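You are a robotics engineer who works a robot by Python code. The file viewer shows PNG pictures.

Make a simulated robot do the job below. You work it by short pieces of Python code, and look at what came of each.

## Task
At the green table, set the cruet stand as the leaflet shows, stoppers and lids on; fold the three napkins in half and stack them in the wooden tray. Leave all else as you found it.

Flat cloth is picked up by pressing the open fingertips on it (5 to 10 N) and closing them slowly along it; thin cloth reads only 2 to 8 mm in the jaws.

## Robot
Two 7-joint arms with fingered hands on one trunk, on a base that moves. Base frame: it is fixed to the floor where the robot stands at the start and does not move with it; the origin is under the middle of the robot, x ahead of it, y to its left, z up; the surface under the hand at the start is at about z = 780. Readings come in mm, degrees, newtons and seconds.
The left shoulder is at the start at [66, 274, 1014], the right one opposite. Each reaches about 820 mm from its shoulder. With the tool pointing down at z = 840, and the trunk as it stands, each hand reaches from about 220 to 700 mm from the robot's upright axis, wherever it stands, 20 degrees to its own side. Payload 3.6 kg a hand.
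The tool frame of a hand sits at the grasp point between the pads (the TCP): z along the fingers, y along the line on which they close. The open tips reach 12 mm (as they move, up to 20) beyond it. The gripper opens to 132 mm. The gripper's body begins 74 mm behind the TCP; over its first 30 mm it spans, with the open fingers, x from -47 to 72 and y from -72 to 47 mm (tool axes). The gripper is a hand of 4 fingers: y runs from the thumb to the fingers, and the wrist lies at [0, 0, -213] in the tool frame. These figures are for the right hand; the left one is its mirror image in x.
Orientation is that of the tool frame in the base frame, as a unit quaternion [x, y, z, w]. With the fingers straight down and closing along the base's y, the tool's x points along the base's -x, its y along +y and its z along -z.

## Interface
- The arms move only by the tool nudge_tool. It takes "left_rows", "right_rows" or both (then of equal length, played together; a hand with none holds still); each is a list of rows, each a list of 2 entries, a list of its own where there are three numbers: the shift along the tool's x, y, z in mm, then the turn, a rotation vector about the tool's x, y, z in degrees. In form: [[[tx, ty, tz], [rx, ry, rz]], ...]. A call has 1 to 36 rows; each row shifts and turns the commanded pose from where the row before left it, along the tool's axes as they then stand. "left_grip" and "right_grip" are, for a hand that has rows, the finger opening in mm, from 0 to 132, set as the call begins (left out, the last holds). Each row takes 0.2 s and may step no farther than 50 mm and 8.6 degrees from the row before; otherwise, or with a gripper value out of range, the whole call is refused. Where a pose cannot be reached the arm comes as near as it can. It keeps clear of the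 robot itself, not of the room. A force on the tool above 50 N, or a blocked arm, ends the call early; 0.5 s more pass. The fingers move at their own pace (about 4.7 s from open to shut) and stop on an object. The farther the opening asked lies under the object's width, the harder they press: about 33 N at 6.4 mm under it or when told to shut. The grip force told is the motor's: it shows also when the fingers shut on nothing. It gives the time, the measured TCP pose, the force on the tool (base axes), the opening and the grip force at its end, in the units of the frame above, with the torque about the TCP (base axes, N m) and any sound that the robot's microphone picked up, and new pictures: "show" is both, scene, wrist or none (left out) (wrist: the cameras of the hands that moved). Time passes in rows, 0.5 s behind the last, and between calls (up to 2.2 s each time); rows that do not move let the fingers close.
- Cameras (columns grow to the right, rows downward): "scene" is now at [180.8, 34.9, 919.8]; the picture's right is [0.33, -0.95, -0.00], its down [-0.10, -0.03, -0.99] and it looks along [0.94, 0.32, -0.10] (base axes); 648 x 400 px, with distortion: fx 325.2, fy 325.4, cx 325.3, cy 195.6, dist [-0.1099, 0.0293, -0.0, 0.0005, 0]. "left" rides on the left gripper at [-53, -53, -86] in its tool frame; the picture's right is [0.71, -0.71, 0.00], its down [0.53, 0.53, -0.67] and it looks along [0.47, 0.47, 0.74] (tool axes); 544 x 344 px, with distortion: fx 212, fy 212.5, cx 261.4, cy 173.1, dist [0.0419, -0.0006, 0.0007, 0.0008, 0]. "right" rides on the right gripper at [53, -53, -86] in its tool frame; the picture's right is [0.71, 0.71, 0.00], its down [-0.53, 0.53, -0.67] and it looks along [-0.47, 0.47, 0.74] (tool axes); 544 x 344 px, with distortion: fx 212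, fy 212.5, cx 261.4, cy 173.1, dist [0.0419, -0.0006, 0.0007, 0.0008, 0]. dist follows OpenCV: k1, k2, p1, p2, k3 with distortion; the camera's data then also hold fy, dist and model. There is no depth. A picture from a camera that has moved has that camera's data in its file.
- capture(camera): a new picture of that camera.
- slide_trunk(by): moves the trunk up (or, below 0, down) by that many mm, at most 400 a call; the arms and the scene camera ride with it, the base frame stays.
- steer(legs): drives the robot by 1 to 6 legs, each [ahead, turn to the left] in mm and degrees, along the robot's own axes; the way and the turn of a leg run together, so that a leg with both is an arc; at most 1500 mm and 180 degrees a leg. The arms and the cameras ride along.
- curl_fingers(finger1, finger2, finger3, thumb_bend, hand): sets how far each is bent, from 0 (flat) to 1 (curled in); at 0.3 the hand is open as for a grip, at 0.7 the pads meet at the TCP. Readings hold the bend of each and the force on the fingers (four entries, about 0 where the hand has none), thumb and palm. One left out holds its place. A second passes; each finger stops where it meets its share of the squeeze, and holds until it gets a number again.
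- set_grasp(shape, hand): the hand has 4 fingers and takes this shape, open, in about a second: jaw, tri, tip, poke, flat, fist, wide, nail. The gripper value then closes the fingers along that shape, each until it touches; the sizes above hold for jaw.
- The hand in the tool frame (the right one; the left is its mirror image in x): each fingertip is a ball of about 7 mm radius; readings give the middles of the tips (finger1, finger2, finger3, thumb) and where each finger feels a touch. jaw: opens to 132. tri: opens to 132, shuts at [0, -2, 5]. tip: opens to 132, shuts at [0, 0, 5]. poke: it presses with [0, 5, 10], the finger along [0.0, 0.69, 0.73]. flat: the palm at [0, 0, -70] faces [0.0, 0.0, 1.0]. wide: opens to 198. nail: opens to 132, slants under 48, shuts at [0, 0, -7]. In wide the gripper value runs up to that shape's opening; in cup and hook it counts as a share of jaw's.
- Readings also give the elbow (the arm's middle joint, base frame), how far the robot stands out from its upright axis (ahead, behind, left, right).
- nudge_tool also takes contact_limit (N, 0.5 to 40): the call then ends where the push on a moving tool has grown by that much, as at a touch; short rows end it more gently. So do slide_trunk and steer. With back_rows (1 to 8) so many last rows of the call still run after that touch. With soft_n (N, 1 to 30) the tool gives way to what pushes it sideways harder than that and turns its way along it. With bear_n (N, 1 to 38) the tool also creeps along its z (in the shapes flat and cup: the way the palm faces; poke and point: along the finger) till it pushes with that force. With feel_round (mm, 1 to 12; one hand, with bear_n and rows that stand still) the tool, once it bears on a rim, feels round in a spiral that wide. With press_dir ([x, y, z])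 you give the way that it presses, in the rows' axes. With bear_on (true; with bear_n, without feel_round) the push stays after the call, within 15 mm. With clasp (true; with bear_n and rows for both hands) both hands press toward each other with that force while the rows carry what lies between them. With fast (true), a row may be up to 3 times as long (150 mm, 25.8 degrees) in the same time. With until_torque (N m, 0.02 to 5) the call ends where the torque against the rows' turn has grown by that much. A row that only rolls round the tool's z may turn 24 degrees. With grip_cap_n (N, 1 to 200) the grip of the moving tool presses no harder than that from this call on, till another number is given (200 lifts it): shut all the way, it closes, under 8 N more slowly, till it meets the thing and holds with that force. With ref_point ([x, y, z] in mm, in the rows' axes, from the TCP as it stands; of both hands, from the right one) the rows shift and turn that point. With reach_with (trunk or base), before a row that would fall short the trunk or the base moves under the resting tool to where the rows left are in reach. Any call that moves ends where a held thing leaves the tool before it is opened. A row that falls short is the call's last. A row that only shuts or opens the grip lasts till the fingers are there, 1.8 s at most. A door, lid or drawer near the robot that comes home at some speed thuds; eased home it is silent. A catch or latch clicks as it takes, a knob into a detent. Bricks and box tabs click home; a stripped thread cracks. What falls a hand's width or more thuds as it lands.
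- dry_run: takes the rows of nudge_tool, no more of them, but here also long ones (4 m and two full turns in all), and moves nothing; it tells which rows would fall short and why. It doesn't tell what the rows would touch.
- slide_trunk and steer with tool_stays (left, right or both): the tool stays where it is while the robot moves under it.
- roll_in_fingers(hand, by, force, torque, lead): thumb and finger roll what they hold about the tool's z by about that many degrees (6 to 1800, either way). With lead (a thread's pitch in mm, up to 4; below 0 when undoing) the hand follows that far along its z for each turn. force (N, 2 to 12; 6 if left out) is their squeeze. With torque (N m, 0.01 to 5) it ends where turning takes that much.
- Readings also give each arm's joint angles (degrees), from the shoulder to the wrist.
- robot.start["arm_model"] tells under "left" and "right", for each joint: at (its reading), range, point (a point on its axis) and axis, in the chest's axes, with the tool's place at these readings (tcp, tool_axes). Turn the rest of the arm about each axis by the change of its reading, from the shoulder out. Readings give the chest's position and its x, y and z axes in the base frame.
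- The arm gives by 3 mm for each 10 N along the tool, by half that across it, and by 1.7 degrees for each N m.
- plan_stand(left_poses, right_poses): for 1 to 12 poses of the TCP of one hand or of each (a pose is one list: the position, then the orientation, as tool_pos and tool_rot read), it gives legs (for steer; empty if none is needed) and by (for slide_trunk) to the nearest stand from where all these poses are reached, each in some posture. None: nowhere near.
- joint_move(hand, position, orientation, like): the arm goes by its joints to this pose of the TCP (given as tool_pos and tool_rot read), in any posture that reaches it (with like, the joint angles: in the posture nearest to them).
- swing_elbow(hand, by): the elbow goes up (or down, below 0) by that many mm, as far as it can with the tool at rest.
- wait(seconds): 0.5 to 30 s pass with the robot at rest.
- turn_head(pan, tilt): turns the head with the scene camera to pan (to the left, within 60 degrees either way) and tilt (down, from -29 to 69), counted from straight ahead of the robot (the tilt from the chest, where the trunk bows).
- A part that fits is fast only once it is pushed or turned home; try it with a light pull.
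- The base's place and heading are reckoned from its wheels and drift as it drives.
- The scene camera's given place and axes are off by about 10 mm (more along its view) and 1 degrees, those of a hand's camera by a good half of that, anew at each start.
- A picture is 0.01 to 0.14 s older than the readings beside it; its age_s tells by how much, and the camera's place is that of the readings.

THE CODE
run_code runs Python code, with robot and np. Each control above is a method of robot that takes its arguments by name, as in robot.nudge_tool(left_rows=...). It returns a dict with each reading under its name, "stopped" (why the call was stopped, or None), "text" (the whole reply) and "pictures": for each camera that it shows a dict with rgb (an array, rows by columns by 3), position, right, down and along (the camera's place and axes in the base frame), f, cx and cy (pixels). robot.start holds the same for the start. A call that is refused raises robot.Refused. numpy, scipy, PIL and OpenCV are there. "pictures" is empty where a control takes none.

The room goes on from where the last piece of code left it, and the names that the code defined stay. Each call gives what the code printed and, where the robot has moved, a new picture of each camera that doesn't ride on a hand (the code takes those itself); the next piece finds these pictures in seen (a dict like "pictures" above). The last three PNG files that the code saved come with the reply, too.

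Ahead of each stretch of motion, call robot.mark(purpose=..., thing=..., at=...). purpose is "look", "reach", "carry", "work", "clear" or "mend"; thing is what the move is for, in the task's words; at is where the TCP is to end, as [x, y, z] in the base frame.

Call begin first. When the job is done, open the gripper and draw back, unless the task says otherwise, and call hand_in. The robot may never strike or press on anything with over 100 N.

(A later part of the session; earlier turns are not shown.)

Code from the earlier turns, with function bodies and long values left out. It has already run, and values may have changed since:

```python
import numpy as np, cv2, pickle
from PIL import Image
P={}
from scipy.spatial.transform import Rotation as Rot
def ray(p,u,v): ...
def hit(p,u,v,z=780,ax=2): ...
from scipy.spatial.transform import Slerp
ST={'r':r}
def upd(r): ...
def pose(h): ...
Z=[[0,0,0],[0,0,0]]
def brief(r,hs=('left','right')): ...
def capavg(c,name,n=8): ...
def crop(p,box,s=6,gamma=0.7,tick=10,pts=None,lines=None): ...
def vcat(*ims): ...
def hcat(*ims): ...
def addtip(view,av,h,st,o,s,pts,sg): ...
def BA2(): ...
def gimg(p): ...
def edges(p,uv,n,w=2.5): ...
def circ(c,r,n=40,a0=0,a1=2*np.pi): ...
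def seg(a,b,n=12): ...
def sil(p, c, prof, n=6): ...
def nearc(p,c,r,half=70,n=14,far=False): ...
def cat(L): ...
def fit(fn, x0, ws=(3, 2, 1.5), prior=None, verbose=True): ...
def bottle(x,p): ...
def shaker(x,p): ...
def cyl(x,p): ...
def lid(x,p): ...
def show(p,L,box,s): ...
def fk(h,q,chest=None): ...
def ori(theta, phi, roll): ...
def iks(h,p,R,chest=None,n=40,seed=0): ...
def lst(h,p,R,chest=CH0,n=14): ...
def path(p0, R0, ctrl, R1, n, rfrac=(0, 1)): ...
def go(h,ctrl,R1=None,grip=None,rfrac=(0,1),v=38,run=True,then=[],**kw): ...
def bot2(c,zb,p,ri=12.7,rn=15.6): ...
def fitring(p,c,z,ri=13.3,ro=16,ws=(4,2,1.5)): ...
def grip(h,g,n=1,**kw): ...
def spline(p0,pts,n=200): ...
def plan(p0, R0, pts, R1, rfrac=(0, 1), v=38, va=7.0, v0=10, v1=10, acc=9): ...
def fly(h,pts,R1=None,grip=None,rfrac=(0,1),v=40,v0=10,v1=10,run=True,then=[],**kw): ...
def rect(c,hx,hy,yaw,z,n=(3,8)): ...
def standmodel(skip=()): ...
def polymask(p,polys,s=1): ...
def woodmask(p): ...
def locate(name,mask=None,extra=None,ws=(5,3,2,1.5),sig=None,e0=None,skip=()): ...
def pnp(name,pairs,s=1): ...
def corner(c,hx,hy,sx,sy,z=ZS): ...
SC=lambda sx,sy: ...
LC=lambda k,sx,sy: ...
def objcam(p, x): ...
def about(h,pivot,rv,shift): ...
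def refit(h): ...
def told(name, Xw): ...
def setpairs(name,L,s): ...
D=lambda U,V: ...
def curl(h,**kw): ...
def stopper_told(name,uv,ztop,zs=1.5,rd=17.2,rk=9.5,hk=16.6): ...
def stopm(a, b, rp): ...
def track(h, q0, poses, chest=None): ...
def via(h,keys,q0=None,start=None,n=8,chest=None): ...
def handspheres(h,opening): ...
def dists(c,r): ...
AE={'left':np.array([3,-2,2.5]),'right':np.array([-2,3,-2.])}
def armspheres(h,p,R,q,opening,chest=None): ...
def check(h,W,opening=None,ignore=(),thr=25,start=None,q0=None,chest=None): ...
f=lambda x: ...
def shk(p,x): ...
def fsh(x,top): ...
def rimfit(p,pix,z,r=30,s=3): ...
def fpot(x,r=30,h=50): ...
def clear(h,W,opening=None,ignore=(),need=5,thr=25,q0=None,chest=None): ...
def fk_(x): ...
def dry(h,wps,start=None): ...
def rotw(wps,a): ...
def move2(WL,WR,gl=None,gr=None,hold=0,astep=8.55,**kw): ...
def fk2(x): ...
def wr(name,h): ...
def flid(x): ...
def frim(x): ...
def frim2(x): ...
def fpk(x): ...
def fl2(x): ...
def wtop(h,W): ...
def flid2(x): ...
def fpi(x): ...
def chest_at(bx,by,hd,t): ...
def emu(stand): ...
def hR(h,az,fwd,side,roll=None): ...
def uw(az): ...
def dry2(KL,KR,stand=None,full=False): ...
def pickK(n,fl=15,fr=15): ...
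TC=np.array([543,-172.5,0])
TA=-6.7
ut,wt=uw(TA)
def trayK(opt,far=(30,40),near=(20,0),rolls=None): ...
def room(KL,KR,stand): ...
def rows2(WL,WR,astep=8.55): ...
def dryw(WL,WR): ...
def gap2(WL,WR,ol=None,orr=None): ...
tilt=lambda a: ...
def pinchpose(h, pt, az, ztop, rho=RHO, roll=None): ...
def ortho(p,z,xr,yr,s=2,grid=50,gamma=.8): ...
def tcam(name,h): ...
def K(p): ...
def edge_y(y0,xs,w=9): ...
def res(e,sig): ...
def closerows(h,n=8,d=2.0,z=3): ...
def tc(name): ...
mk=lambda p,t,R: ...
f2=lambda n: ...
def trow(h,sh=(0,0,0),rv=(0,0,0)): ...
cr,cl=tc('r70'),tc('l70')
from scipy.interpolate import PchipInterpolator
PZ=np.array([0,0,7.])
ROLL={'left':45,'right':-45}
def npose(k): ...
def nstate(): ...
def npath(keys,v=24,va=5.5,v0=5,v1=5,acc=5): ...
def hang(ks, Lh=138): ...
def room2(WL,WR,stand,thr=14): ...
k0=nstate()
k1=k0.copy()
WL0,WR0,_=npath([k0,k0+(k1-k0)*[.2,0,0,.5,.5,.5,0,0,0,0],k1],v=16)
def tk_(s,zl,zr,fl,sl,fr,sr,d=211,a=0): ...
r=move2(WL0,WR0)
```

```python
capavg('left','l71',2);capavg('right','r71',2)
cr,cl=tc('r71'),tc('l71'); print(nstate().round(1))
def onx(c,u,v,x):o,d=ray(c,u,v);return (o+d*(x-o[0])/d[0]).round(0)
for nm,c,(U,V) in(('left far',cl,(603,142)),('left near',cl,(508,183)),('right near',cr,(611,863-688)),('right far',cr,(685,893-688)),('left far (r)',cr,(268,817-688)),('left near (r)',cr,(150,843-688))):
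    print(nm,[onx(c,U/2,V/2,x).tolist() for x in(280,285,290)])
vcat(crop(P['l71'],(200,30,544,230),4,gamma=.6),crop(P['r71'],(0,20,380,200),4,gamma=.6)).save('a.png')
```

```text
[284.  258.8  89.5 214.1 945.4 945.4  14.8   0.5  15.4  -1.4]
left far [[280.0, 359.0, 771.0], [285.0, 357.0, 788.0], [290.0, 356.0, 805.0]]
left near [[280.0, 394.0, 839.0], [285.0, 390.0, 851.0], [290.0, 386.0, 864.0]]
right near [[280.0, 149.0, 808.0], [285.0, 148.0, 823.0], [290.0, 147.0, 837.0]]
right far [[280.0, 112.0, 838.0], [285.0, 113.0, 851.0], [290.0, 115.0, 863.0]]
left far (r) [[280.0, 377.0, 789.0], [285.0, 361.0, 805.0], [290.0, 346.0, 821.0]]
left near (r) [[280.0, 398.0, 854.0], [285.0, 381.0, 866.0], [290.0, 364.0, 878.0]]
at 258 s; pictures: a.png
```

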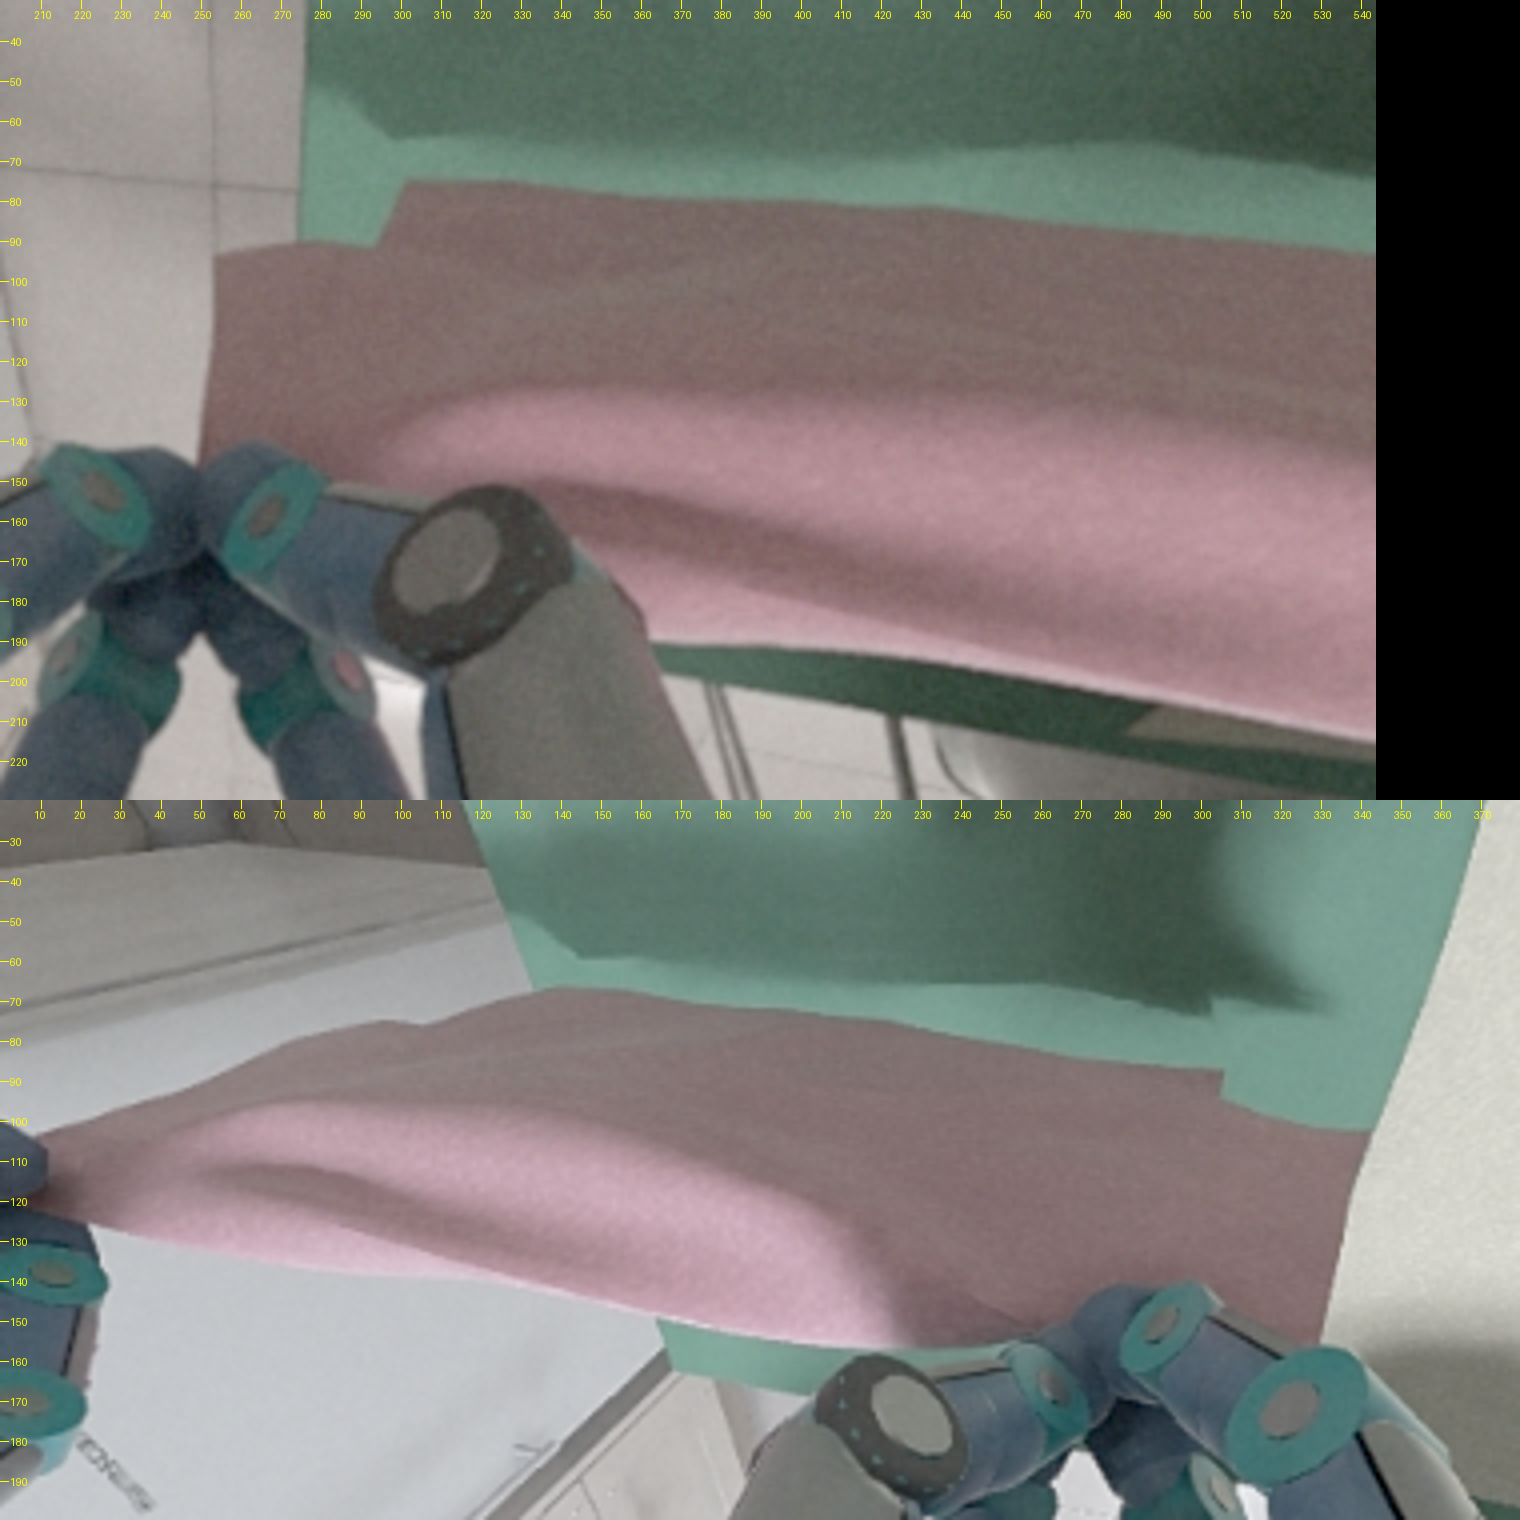

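```python
k0=nstate();o4=list(k0[6:])
keys=[k0,[375,266,97,212,940,940]+o4,[400,270,99.6,212,908,908]+o4,[350,262,99.6,212,856,856]+o4,[305,254,99.6,212,815,815]+o4,[283,250,99.6,212,797,797]+o4]
WL,WR,ks=npath(keys,v=20)
clear('left',WL,8,need=3);clear('right',WR,8,need=3);assert dryw(WL,WR)
robot.mark(purpose='mend',thing='pink napkin',at=list(WL[-1][0]))
r=move2(WL,WR)
capavg('left','l72',2);capavg('right','r72',2)
vcat(Image.fromarray(P['l72']['rgb']).resize((1088,688)),Image.fromarray(P['r72']['rgb']).resize((1088,688))).save('b.png')
```

```text
19 rows; ikerr 0.0 q [  57.   69.  -70.  133. -111.   95.   32.] {'table': (10.4, 'finger', 18)}
19 rows; ikerr 0.0 q [  74.   12.  -75.   99.   66.  -77. -125.] {'table': (10.2, 'finger', 18)}
19 rows: every row is in reach
t 262.2 stopped None
left [261.8, 353.6, 800.1] [-0.453, 0.882, 0.126, 0.036] F [0.4, 0.5, 0.3] T [-0.09, 0.06, 0.02] open 0.0 g 9.5 ff [0.0, 0.1, 0.1, 0.0, 0.0, 0.0] q [62.2, 69.9, -76.9, 133.7, -110.3, 91.9, 33.7] elb [146.0, 549.9, 1079.9]
right [305.9, 141.2, 802.3] [0.944, -0.301, -0.049, -0.122] F [0.9, -0.4, 1.4] T [-0.01, 0.04, 0.03] open 0.0 g 8.8 ff [0.0, 0.0, 0.1, 0.1, 0.1, 0.0] q [74.3, 11.8, -75.1, 99.6, 66.6, -77.2, -124.5] elb [380.0, -194.9, 1010.0]
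["left joints allow a turn about the tool's z of: [210.0, -150.0]", "right joints allow a turn about the tool's z of: [200.0, -50.0]"]
at 264 s; pictures: scene, b.png
```

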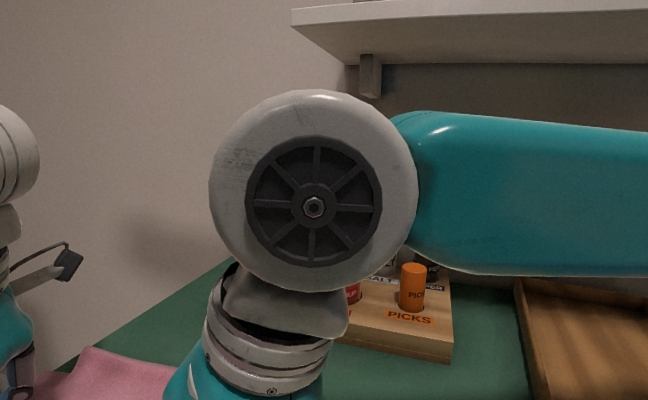

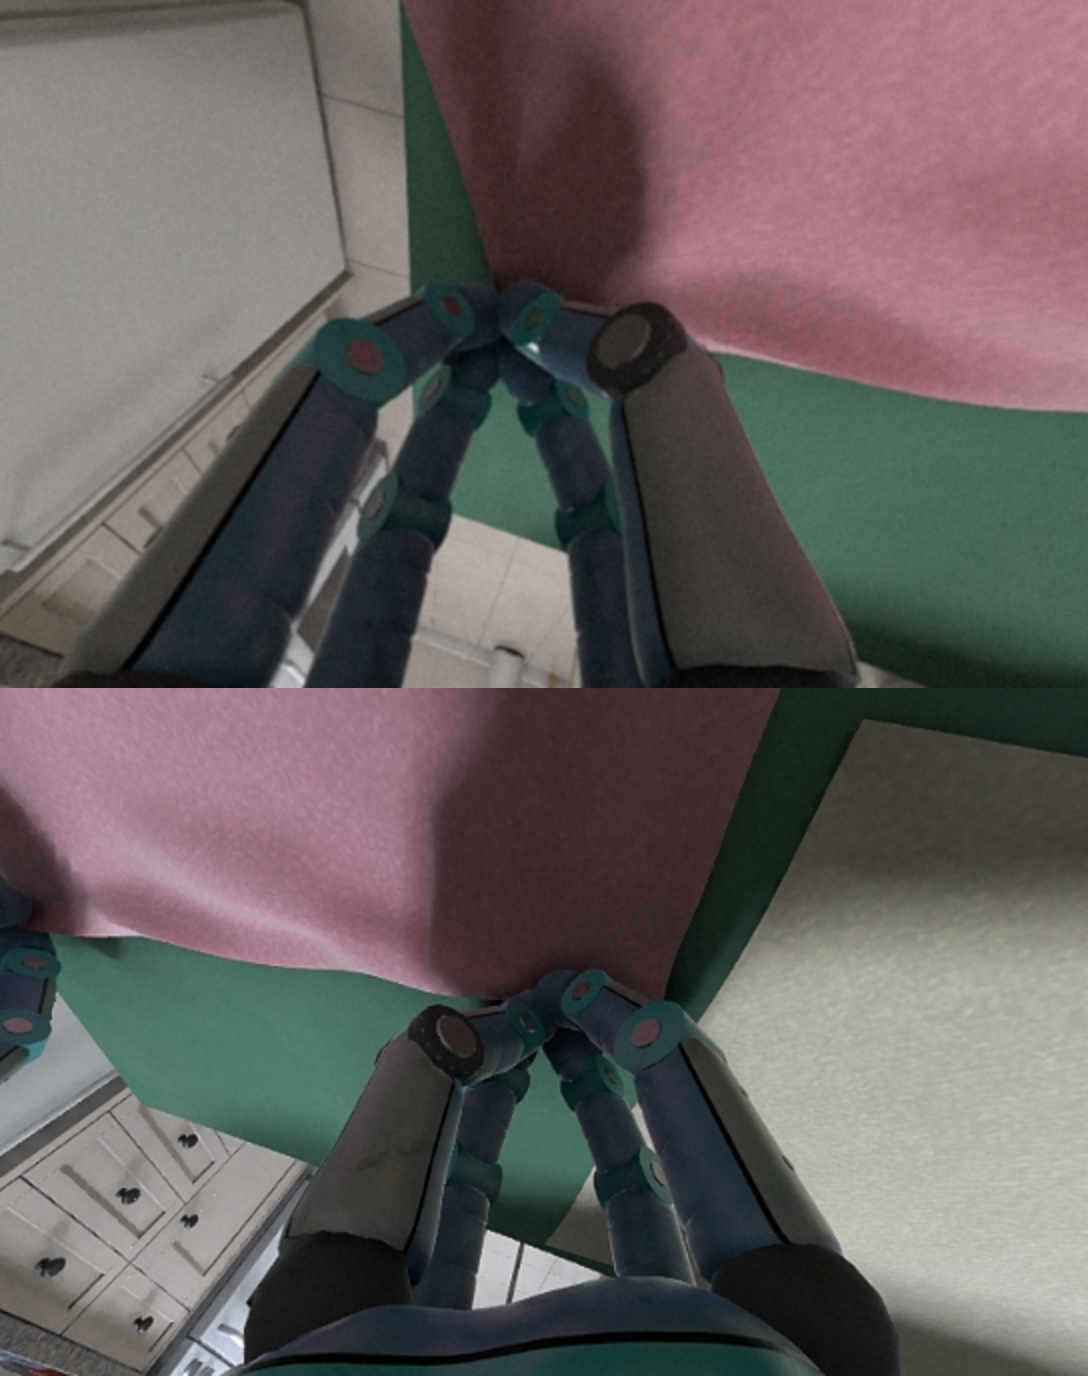

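```python
pl,Rl=pose('left');pr,Rr=pose('right')
OP=100;RHO=OP/2+7
Ry=lambda a:Rot.from_euler('y',a,degrees=True)
hL,RLn=pinchpose('left',(358,347),90,781+40,RHO);hRr,RRn=pinchpose('right',(358,126),90,781+40,RHO);RLn=Ry(.3)*RLn;RRn=Ry(-1.2)*RRn
pre=lambda p,R:[(p+[0,0,z],R) for z in(1,3,7,14,24)]
WL=pre(pl,Rl)+plan(pl+[0,0,24],Rl,[pl+[30,8,42],hL],RLn,v=24);WR=pre(pr,Rr)+plan(pr+[0,0,24],Rr,[pr+[20,6,40],hRr],RRn,v=24)
clear('left',WL,60,need=0);clear('right',WR,60,need=0);assert dryw(WL,WR)
robot.mark(purpose='mend',thing='pink napkin',at=list(hL))
r=move2(WL,WR,gl=OP,gr=OP,hold=3)
capavg('left','l73',5);capavg('right','r73',5);capavg('scene','s73',3)
vcat(Image.fromarray(P['l73']['rgb']).resize((1088,688)),Image.fromarray(P['r73']['rgb']).resize((1088,688))).save('b.png')
hcat(ortho(tc('l73'),782,(220,460),(80,420),2.6),ortho(tc('r73'),782,(220,460),(80,420),2.6)).save('a.png')
```

```text
11 rows; ikerr 0.0 q [  70.   69.  -74.  117. -105.   91.    9.] {'table': (6.3, 'finger', 0)}
9 rows; ikerr 0.0 q [  79.   11.  -70.   89.   71.  -79. -124.] {'table': (6.0, 'finger', 0)}
11 rows: every row is in reach
t 269.2 stopped None
left [355.1, 386.2, 840.8] [-0.382, 0.915, 0.121, 0.048] F [0.5, 1.2, 0.1] T [-0.18, 0.07, 0.02] open 99.1 g 0.0 ff [0.1, 0.0, 0.0, 0.0, 0.1, 0.0] q [69.7, 69.0, -73.8, 117.2, -104.4, 91.3, 9.7] elb [163.8, 541.1, 1106.0]
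right [363.2, 160.5, 842.5] [0.916, -0.379, -0.042, -0.125] F [0.3, -0.2, 0.4] T [0.01, 0.04, 0.03] open 100.0 g 0.0 ff [0.0, 0.0, 0.0, 0.0, 0.1, 0.0] q [79.1, 11.2, -69.5, 89.8, 71.0, -79.4, -123.8] elb [384.9, -182.9, 1037.1]
["left joints allow a turn about the tool's z of: [180.0, -170.0]", "right joints allow a turn about the tool's z of: [230.0, -50.0]"]
at 269 s; pictures: scene, b.png, a.png
```

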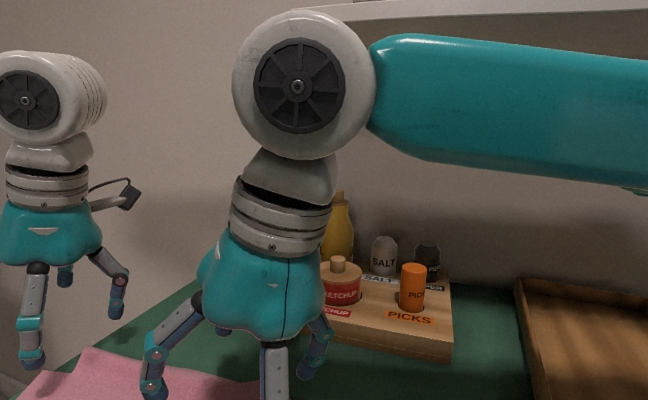

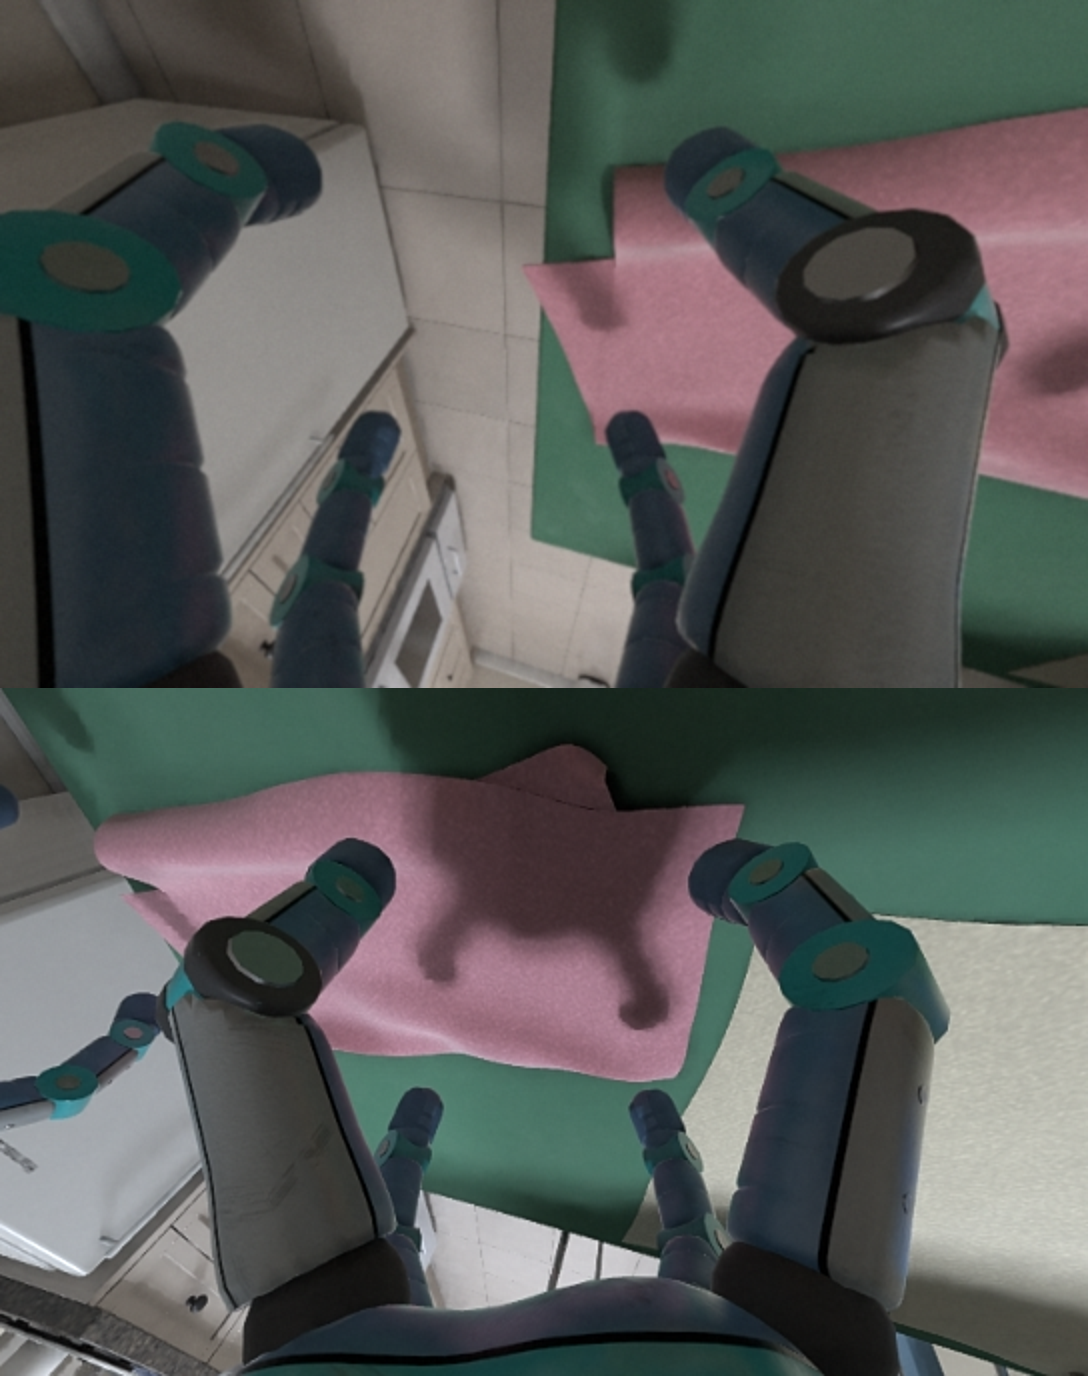

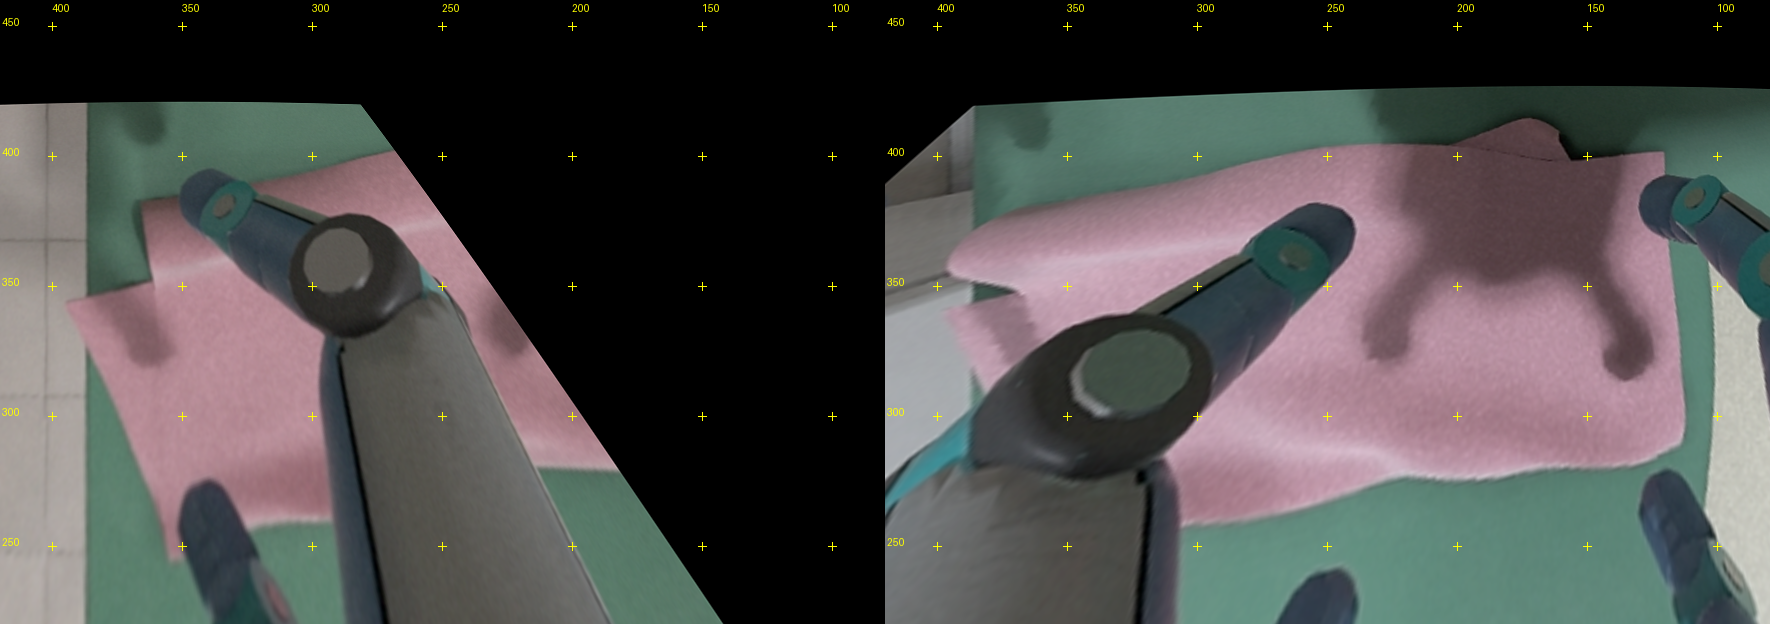

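```python
AE['right']=np.array([-4.5,2.5,.7])
def press(tL,RL_,tR,RR_,n=9):
    r=move2([(tL+[0,0,16],RL_,14),(tL+[0,0,4],RL_,6)],[(tR+[0,0,16],RR_,14),(tR+[0,0,4],RR_,6)])
    r=upd(robot.nudge_tool(left_rows=[Z]*6,right_rows=[Z]*6,bear_n=n));brief(r);lever();return r
def lever():
    r=ST['r'];o=[]
    for h in('left','right'):
        F=np.array(r[h+'_wrist_force'])-F0[h][0];T=np.array(r[h+'_torque'])-F0[h][1];u,w=uw(AZ)
        o.append((-(T@u)*1000-F@w*-14)/max(F[2],1))
    print('load off the middle toward the far tip, mm (left,right):',np.round(o,1));return o
def zero():
    r=ST['r'];return {h:(np.array(r[h+'_wrist_force']),np.array(r[h+'_torque'])) for h in('left','right')}
F0=zero();AZ=90
tL,_=pinchpose('left',(349,345),90,782,RHO);tR,_=pinchpose('right',(347,128),90,781.5,RHO)
robot.mark(purpose='mend',thing='pink napkin',at=list(tL))
r=press(tL,RLn,tR,RRn)
capavg('left','l74',4);capavg('right','r74',4)
vcat(Image.fromarray(P['l74']['rgb']).resize((1088,688)),Image.fromarray(P['r74']['rgb']).resize((1088,688))).save('b.png')
```

```text
t 270.5 stopped None
left [346.1, 383.7, 805.4] [-0.378, 0.916, 0.122, 0.048] F [1.1, 0.9, 0.5] T [-0.15, 0.16, 0.05] open 99.1 g 0.3 ff [0.1, 0.0, 0.0, 0.1, 0.1, 0.0] q [66.1, 67.5, -75.8, 117.5, -109.0, 88.6, 11.2] elb [163.0, 541.0, 1087.0]
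right [351.1, 163.0, 808.0] [0.916, -0.379, -0.041, -0.125] F [0.4, 0.3, -0.1] T [-0.05, 0.06, 0.04] open 100.0 g 0.0 ff [0.0, 0.0, 0.0, 0.0, 0.1, 0.0] q [76.2, 9.5, -72.8, 89.3, 67.5, -76.7, -122.6] elb [379.2, -179.8, 1018.0]
["left joints allow a turn about the tool's z of: [180.0, -170.0]", "right joints allow a turn about the tool's z of: [200.0, -50.0]"]
t 271.9 stopped None
left [345.3, 384.9, 799.7] [-0.377, 0.917, 0.118, 0.044] F [0.5, 1.4, 9.3] T [-0.51, 0.42, 0.02] open 99.1 g 0.0 ff [0.0, 0.1, 0.2, 0.0, 0.9, 0.0] q [65.3, 67.4, -75.9, 116.6, -109.1, 87.7, 10.3] elb [161.9, 540.9, 1085.2]
right [351.5, 164.0, 805.2] [0.918, -0.377, -0.041, -0.119] F [1.3, -2.3, 7.8] T [-0.36, 0.27, 0.14] open 99.5 g 0.0 ff [0.1, 0.1, 0.0, 0.1, 0.1, 0.0] q [76.4, 8.8, -73.0, 87.8, 68.1, -76.9, -123.7] elb [377.0, -175.9, 1018.0]
["left joints allow a turn about the tool's z of: [180.0, -170.0]", "right joints allow a turn about the tool's z of: [200.0, -50.0]"]
load off the middle toward the far tip, mm (left,right): [-38. -33.]
at 272 s; pictures: scene, b.png
```

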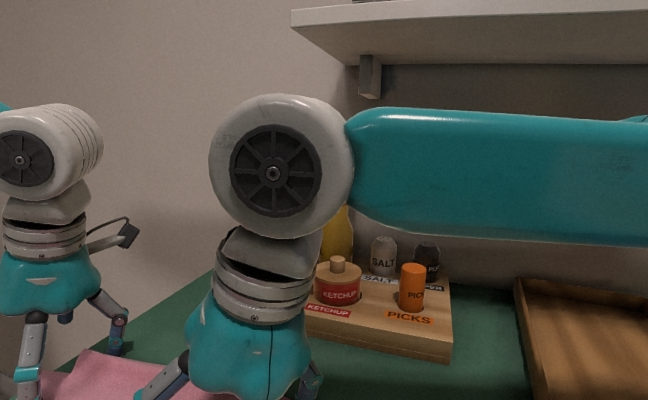

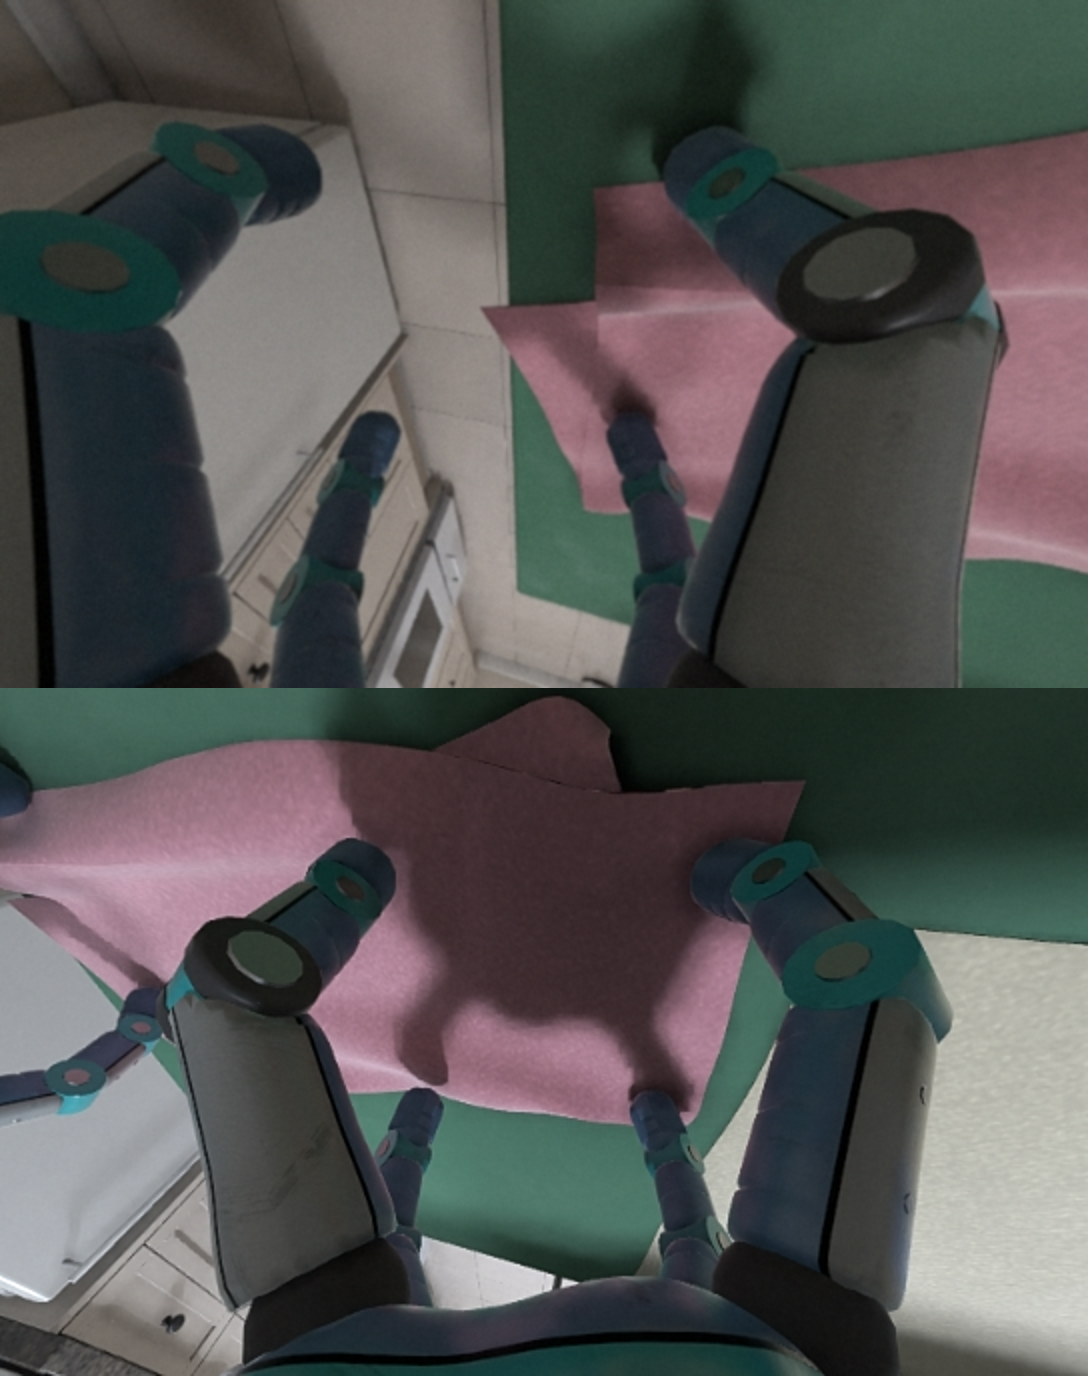

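```python
def level(aL,aR,n=9):
    u,w=uw(AZ)
    r=upd(robot.nudge_tool(left_rows=[trow('left',rv=u*aL)]+[Z]*3,right_rows=[trow('right',rv=u*aR)]+[Z]*3,bear_n=n));brief(r);return lever()
o=level(.8,1.3)
```

```text
t 273.2 stopped None
left [345.4, 385.1, 799.4] [-0.377, 0.918, 0.117, 0.038] F [1.7, -0.3, 7.9] T [-0.49, 0.27, 0.11] open 99.8 g 0.1 ff [0.1, 0.0, 0.0, 0.0, 2.0, 0.0] q [65.3, 67.4, -75.8, 116.1, -108.4, 87.6, 9.6] elb [161.9, 541.0, 1084.0]
right [351.7, 164.2, 805.4] [0.917, -0.379, -0.048, -0.116] F [2.0, -2.2, 8.8] T [-0.35, 0.1, 0.16] open 100.8 g 0.1 ff [0.5, 0.1, 0.1, 0.0, 0.0, 0.0] q [76.3, 8.7, -72.6, 87.1, 68.9, -76.9, -124.2] elb [376.9, -176.3, 1016.9]
["left joints allow a turn about the tool's z of: [180.0, -170.0]", "right joints allow a turn about the tool's z of: [210.0, -50.0]"]
load off the middle toward the far tip, mm (left,right): [-27.8 -10. ]
at 273 s; pictures: scene
```

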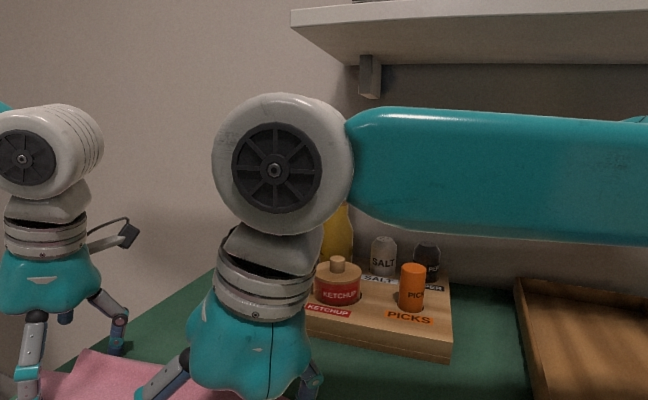

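```python
robot.mark(purpose='mend',thing='pink napkin',at=list(tL+[0,-31,-8]))
r=upd(robot.nudge_tool(left_rows=closerows('left',16,2.0,3),right_rows=closerows('right',16,2.0,3),left_grip=0,right_grip=0,bear_n=9,grip_cap_n=20));brief(r)
print(r['left_fingertips'],r['right_fingertips'])
capavg('left','l75',3);capavg('right','r75',3)
vcat(Image.fromarray(P['l75']['rgb']).resize((1088,688)),Image.fromarray(P['r75']['rgb']).resize((1088,688))).save('b.png')
hcat(ortho(tc('l75'),782,(220,460),(80,420),2.6),ortho(tc('r75'),782,(220,460),(80,420),2.6)).save('a.png')
```

```text
t 277.5 stopped None
left [349.5, 353.1, 793.7] [-0.378, 0.917, 0.12, 0.044] F [3.9, -2.9, 10.7] T [-0.29, 0.02, 0.07] open 1.2 g 0.2 ff [0.1, 0.0, 0.1, 0.0, 4.8, 0.0] q [66.0, 62.1, -76.3, 116.3, -110.0, 90.0, 14.9] elb [184.0, 524.8, 1071.8]
right [353.6, 133.4, 797.6] [0.916, -0.379, -0.047, -0.121] F [3.9, -1.1, 8.7] T [-0.07, -0.06, 0.06] open 3.0 g 0.1 ff [1.1, 0.0, 0.0, 0.1, 0.0, 0.0] q [73.7, 14.2, -73.5, 94.3, 67.3, -76.4, -122.8] elb [384.0, -207.9, 1009.9]
["left joints allow a turn about the tool's z of: [190.0, -170.0]", "right joints allow a turn about the tool's z of: [220.0, -50.0]"]
[[-6.5, 0.0, 10.0], [0.1, 5.3, 11.0], [7.1, 0.6, 6.6], [0.9, -13.9, 5.6]] [[21.9, 0.0, 4.2], [-0.6, 8.4, 5.6], [-6.2, 0.4, 9.8], [0.3, -10.2, 6.3]]
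at 278 s; pictures: scene, b.png, a.png
```

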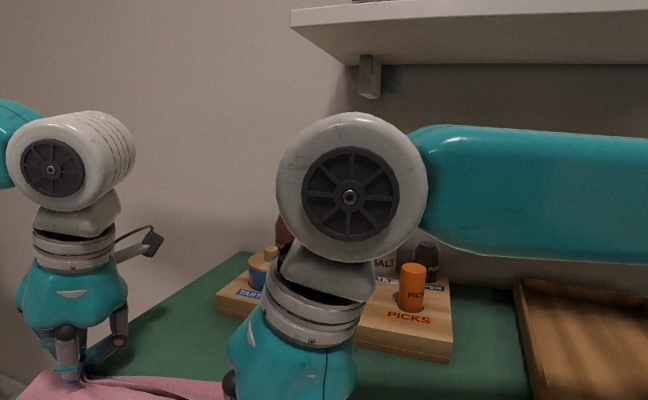

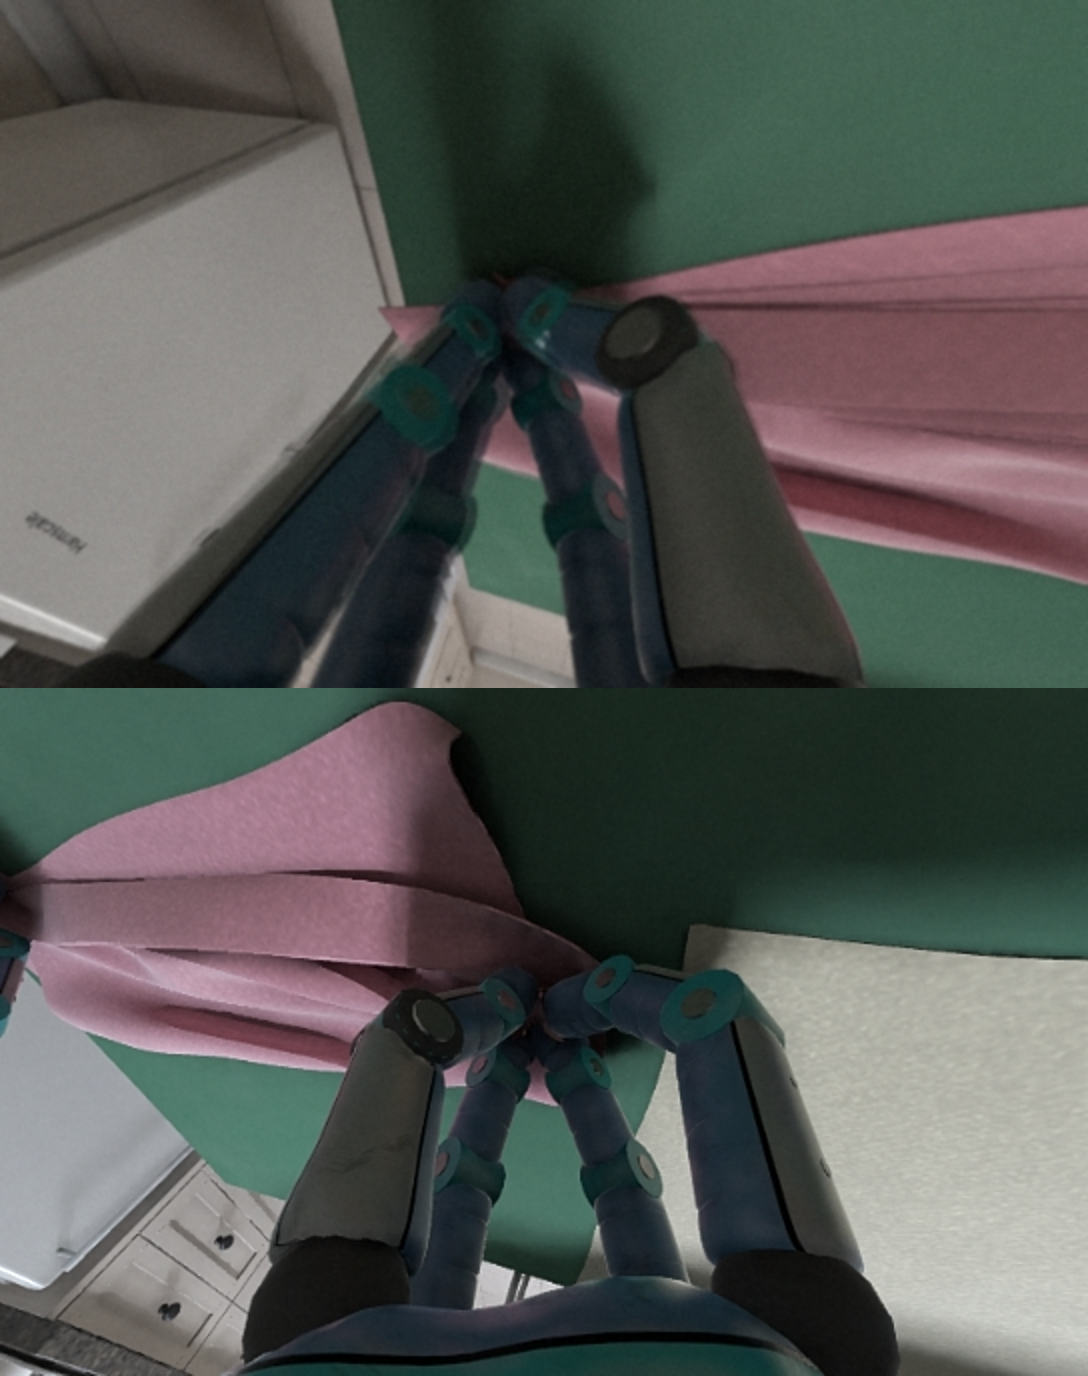

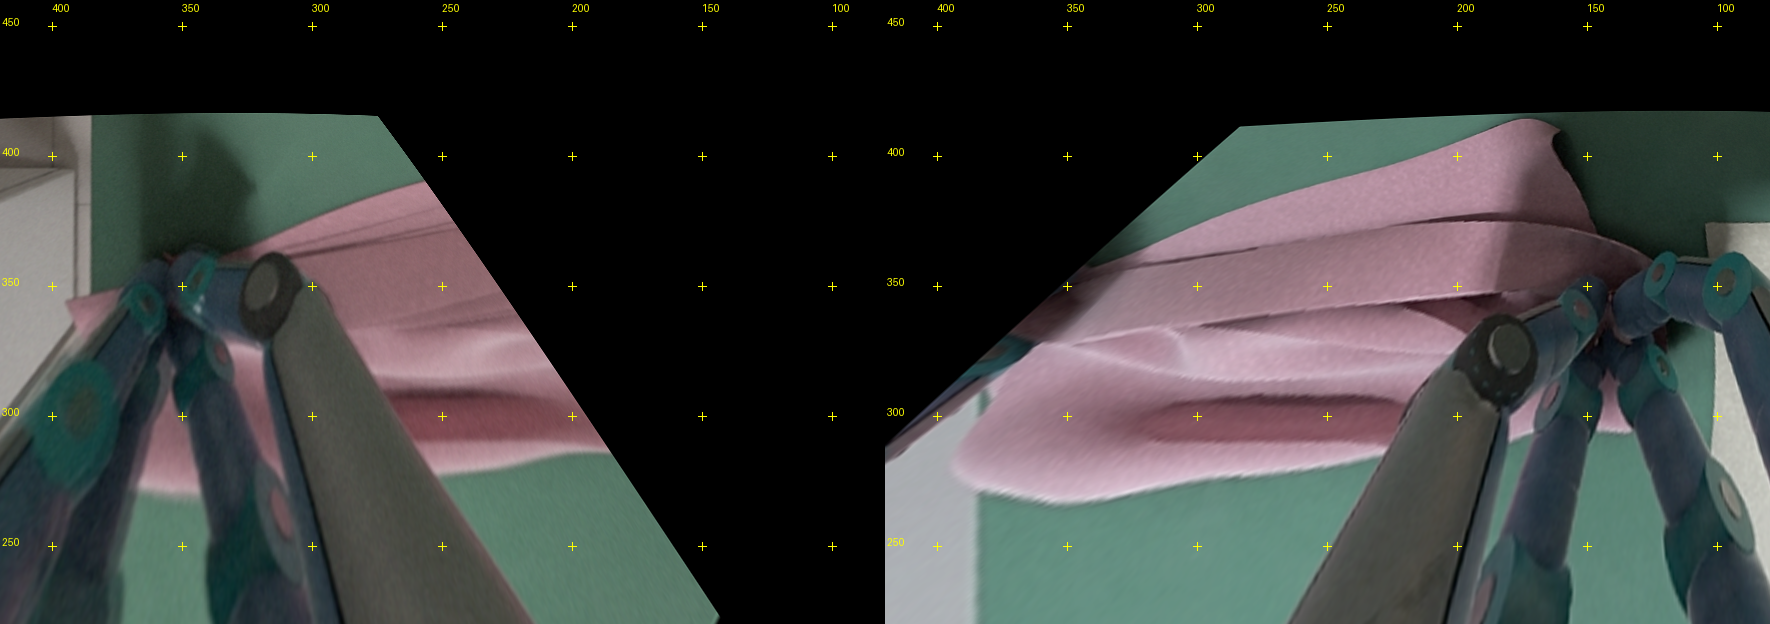

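```python
pl,Rl=pose('left');pr,Rr=pose('right')
robot.mark(purpose='mend',thing='pink napkin',at=list(pl+[-20,0,75]))
zs=[(2,0),(5,0),(9,0),(15,1),(24,3),(36,6),(50,10),(64,15),(76,20)]
r=move2([(pl+[-d,0,z],Rl) for z,d in zs],[(pr+[-d,0,z],Rr) for z,d in zs]);print(r['left_fingertips'],r['right_fingertips'])
capavg('left','l76',2);capavg('right','r76',2);capavg('scene','s76',2)
vcat(Image.fromarray(P['l76']['rgb']).resize((1088,688)),Image.fromarray(P['r76']['rgb']).resize((1088,688))).save('b.png')
```

```text
t 280.6 stopped None
left [327.2, 355.1, 865.8] [-0.378, 0.917, 0.125, 0.04] F [0.8, 1.2, -0.2] T [-0.19, 0.1, 0.04] open 0.0 g 9.1 ff [0.1, 0.1, 0.0, 0.0, 0.1, 0.0] q [71.4, 68.2, -71.1, 124.5, -100.4, 96.6, 16.7] elb [170.1, 538.1, 1110.9]
right [332.4, 133.8, 869.6] [0.916, -0.379, -0.05, -0.12] F [0.0, 0.0, -0.5] T [0.02, -0.01, 0.01] open 2.1 g 20.5 ff [0.0, 0.0, 0.0, 0.0, 0.0, 0.1] q [79.7, 15.2, -67.8, 101.0, 73.3, -83.1, -117.0] elb [393.1, -202.0, 1047.0]
["left joints allow a turn about the tool's z of: [190.0, -160.0]", "right joints allow a turn about the tool's z of: [310.0, -50.0]"]
[[-6.5, 0.0, 10.0], [-0.6, 5.5, 9.6], [5.5, 0.3, 8.5], [0.3, -10.5, 5.7]] [[9.9, 0.1, -1.2], [-0.4, 4.1, 7.6], [-6.1, 0.0, 8.5], [0.3, -10.2, 6.3]]
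at 282 s; pictures: scene, b.png
```

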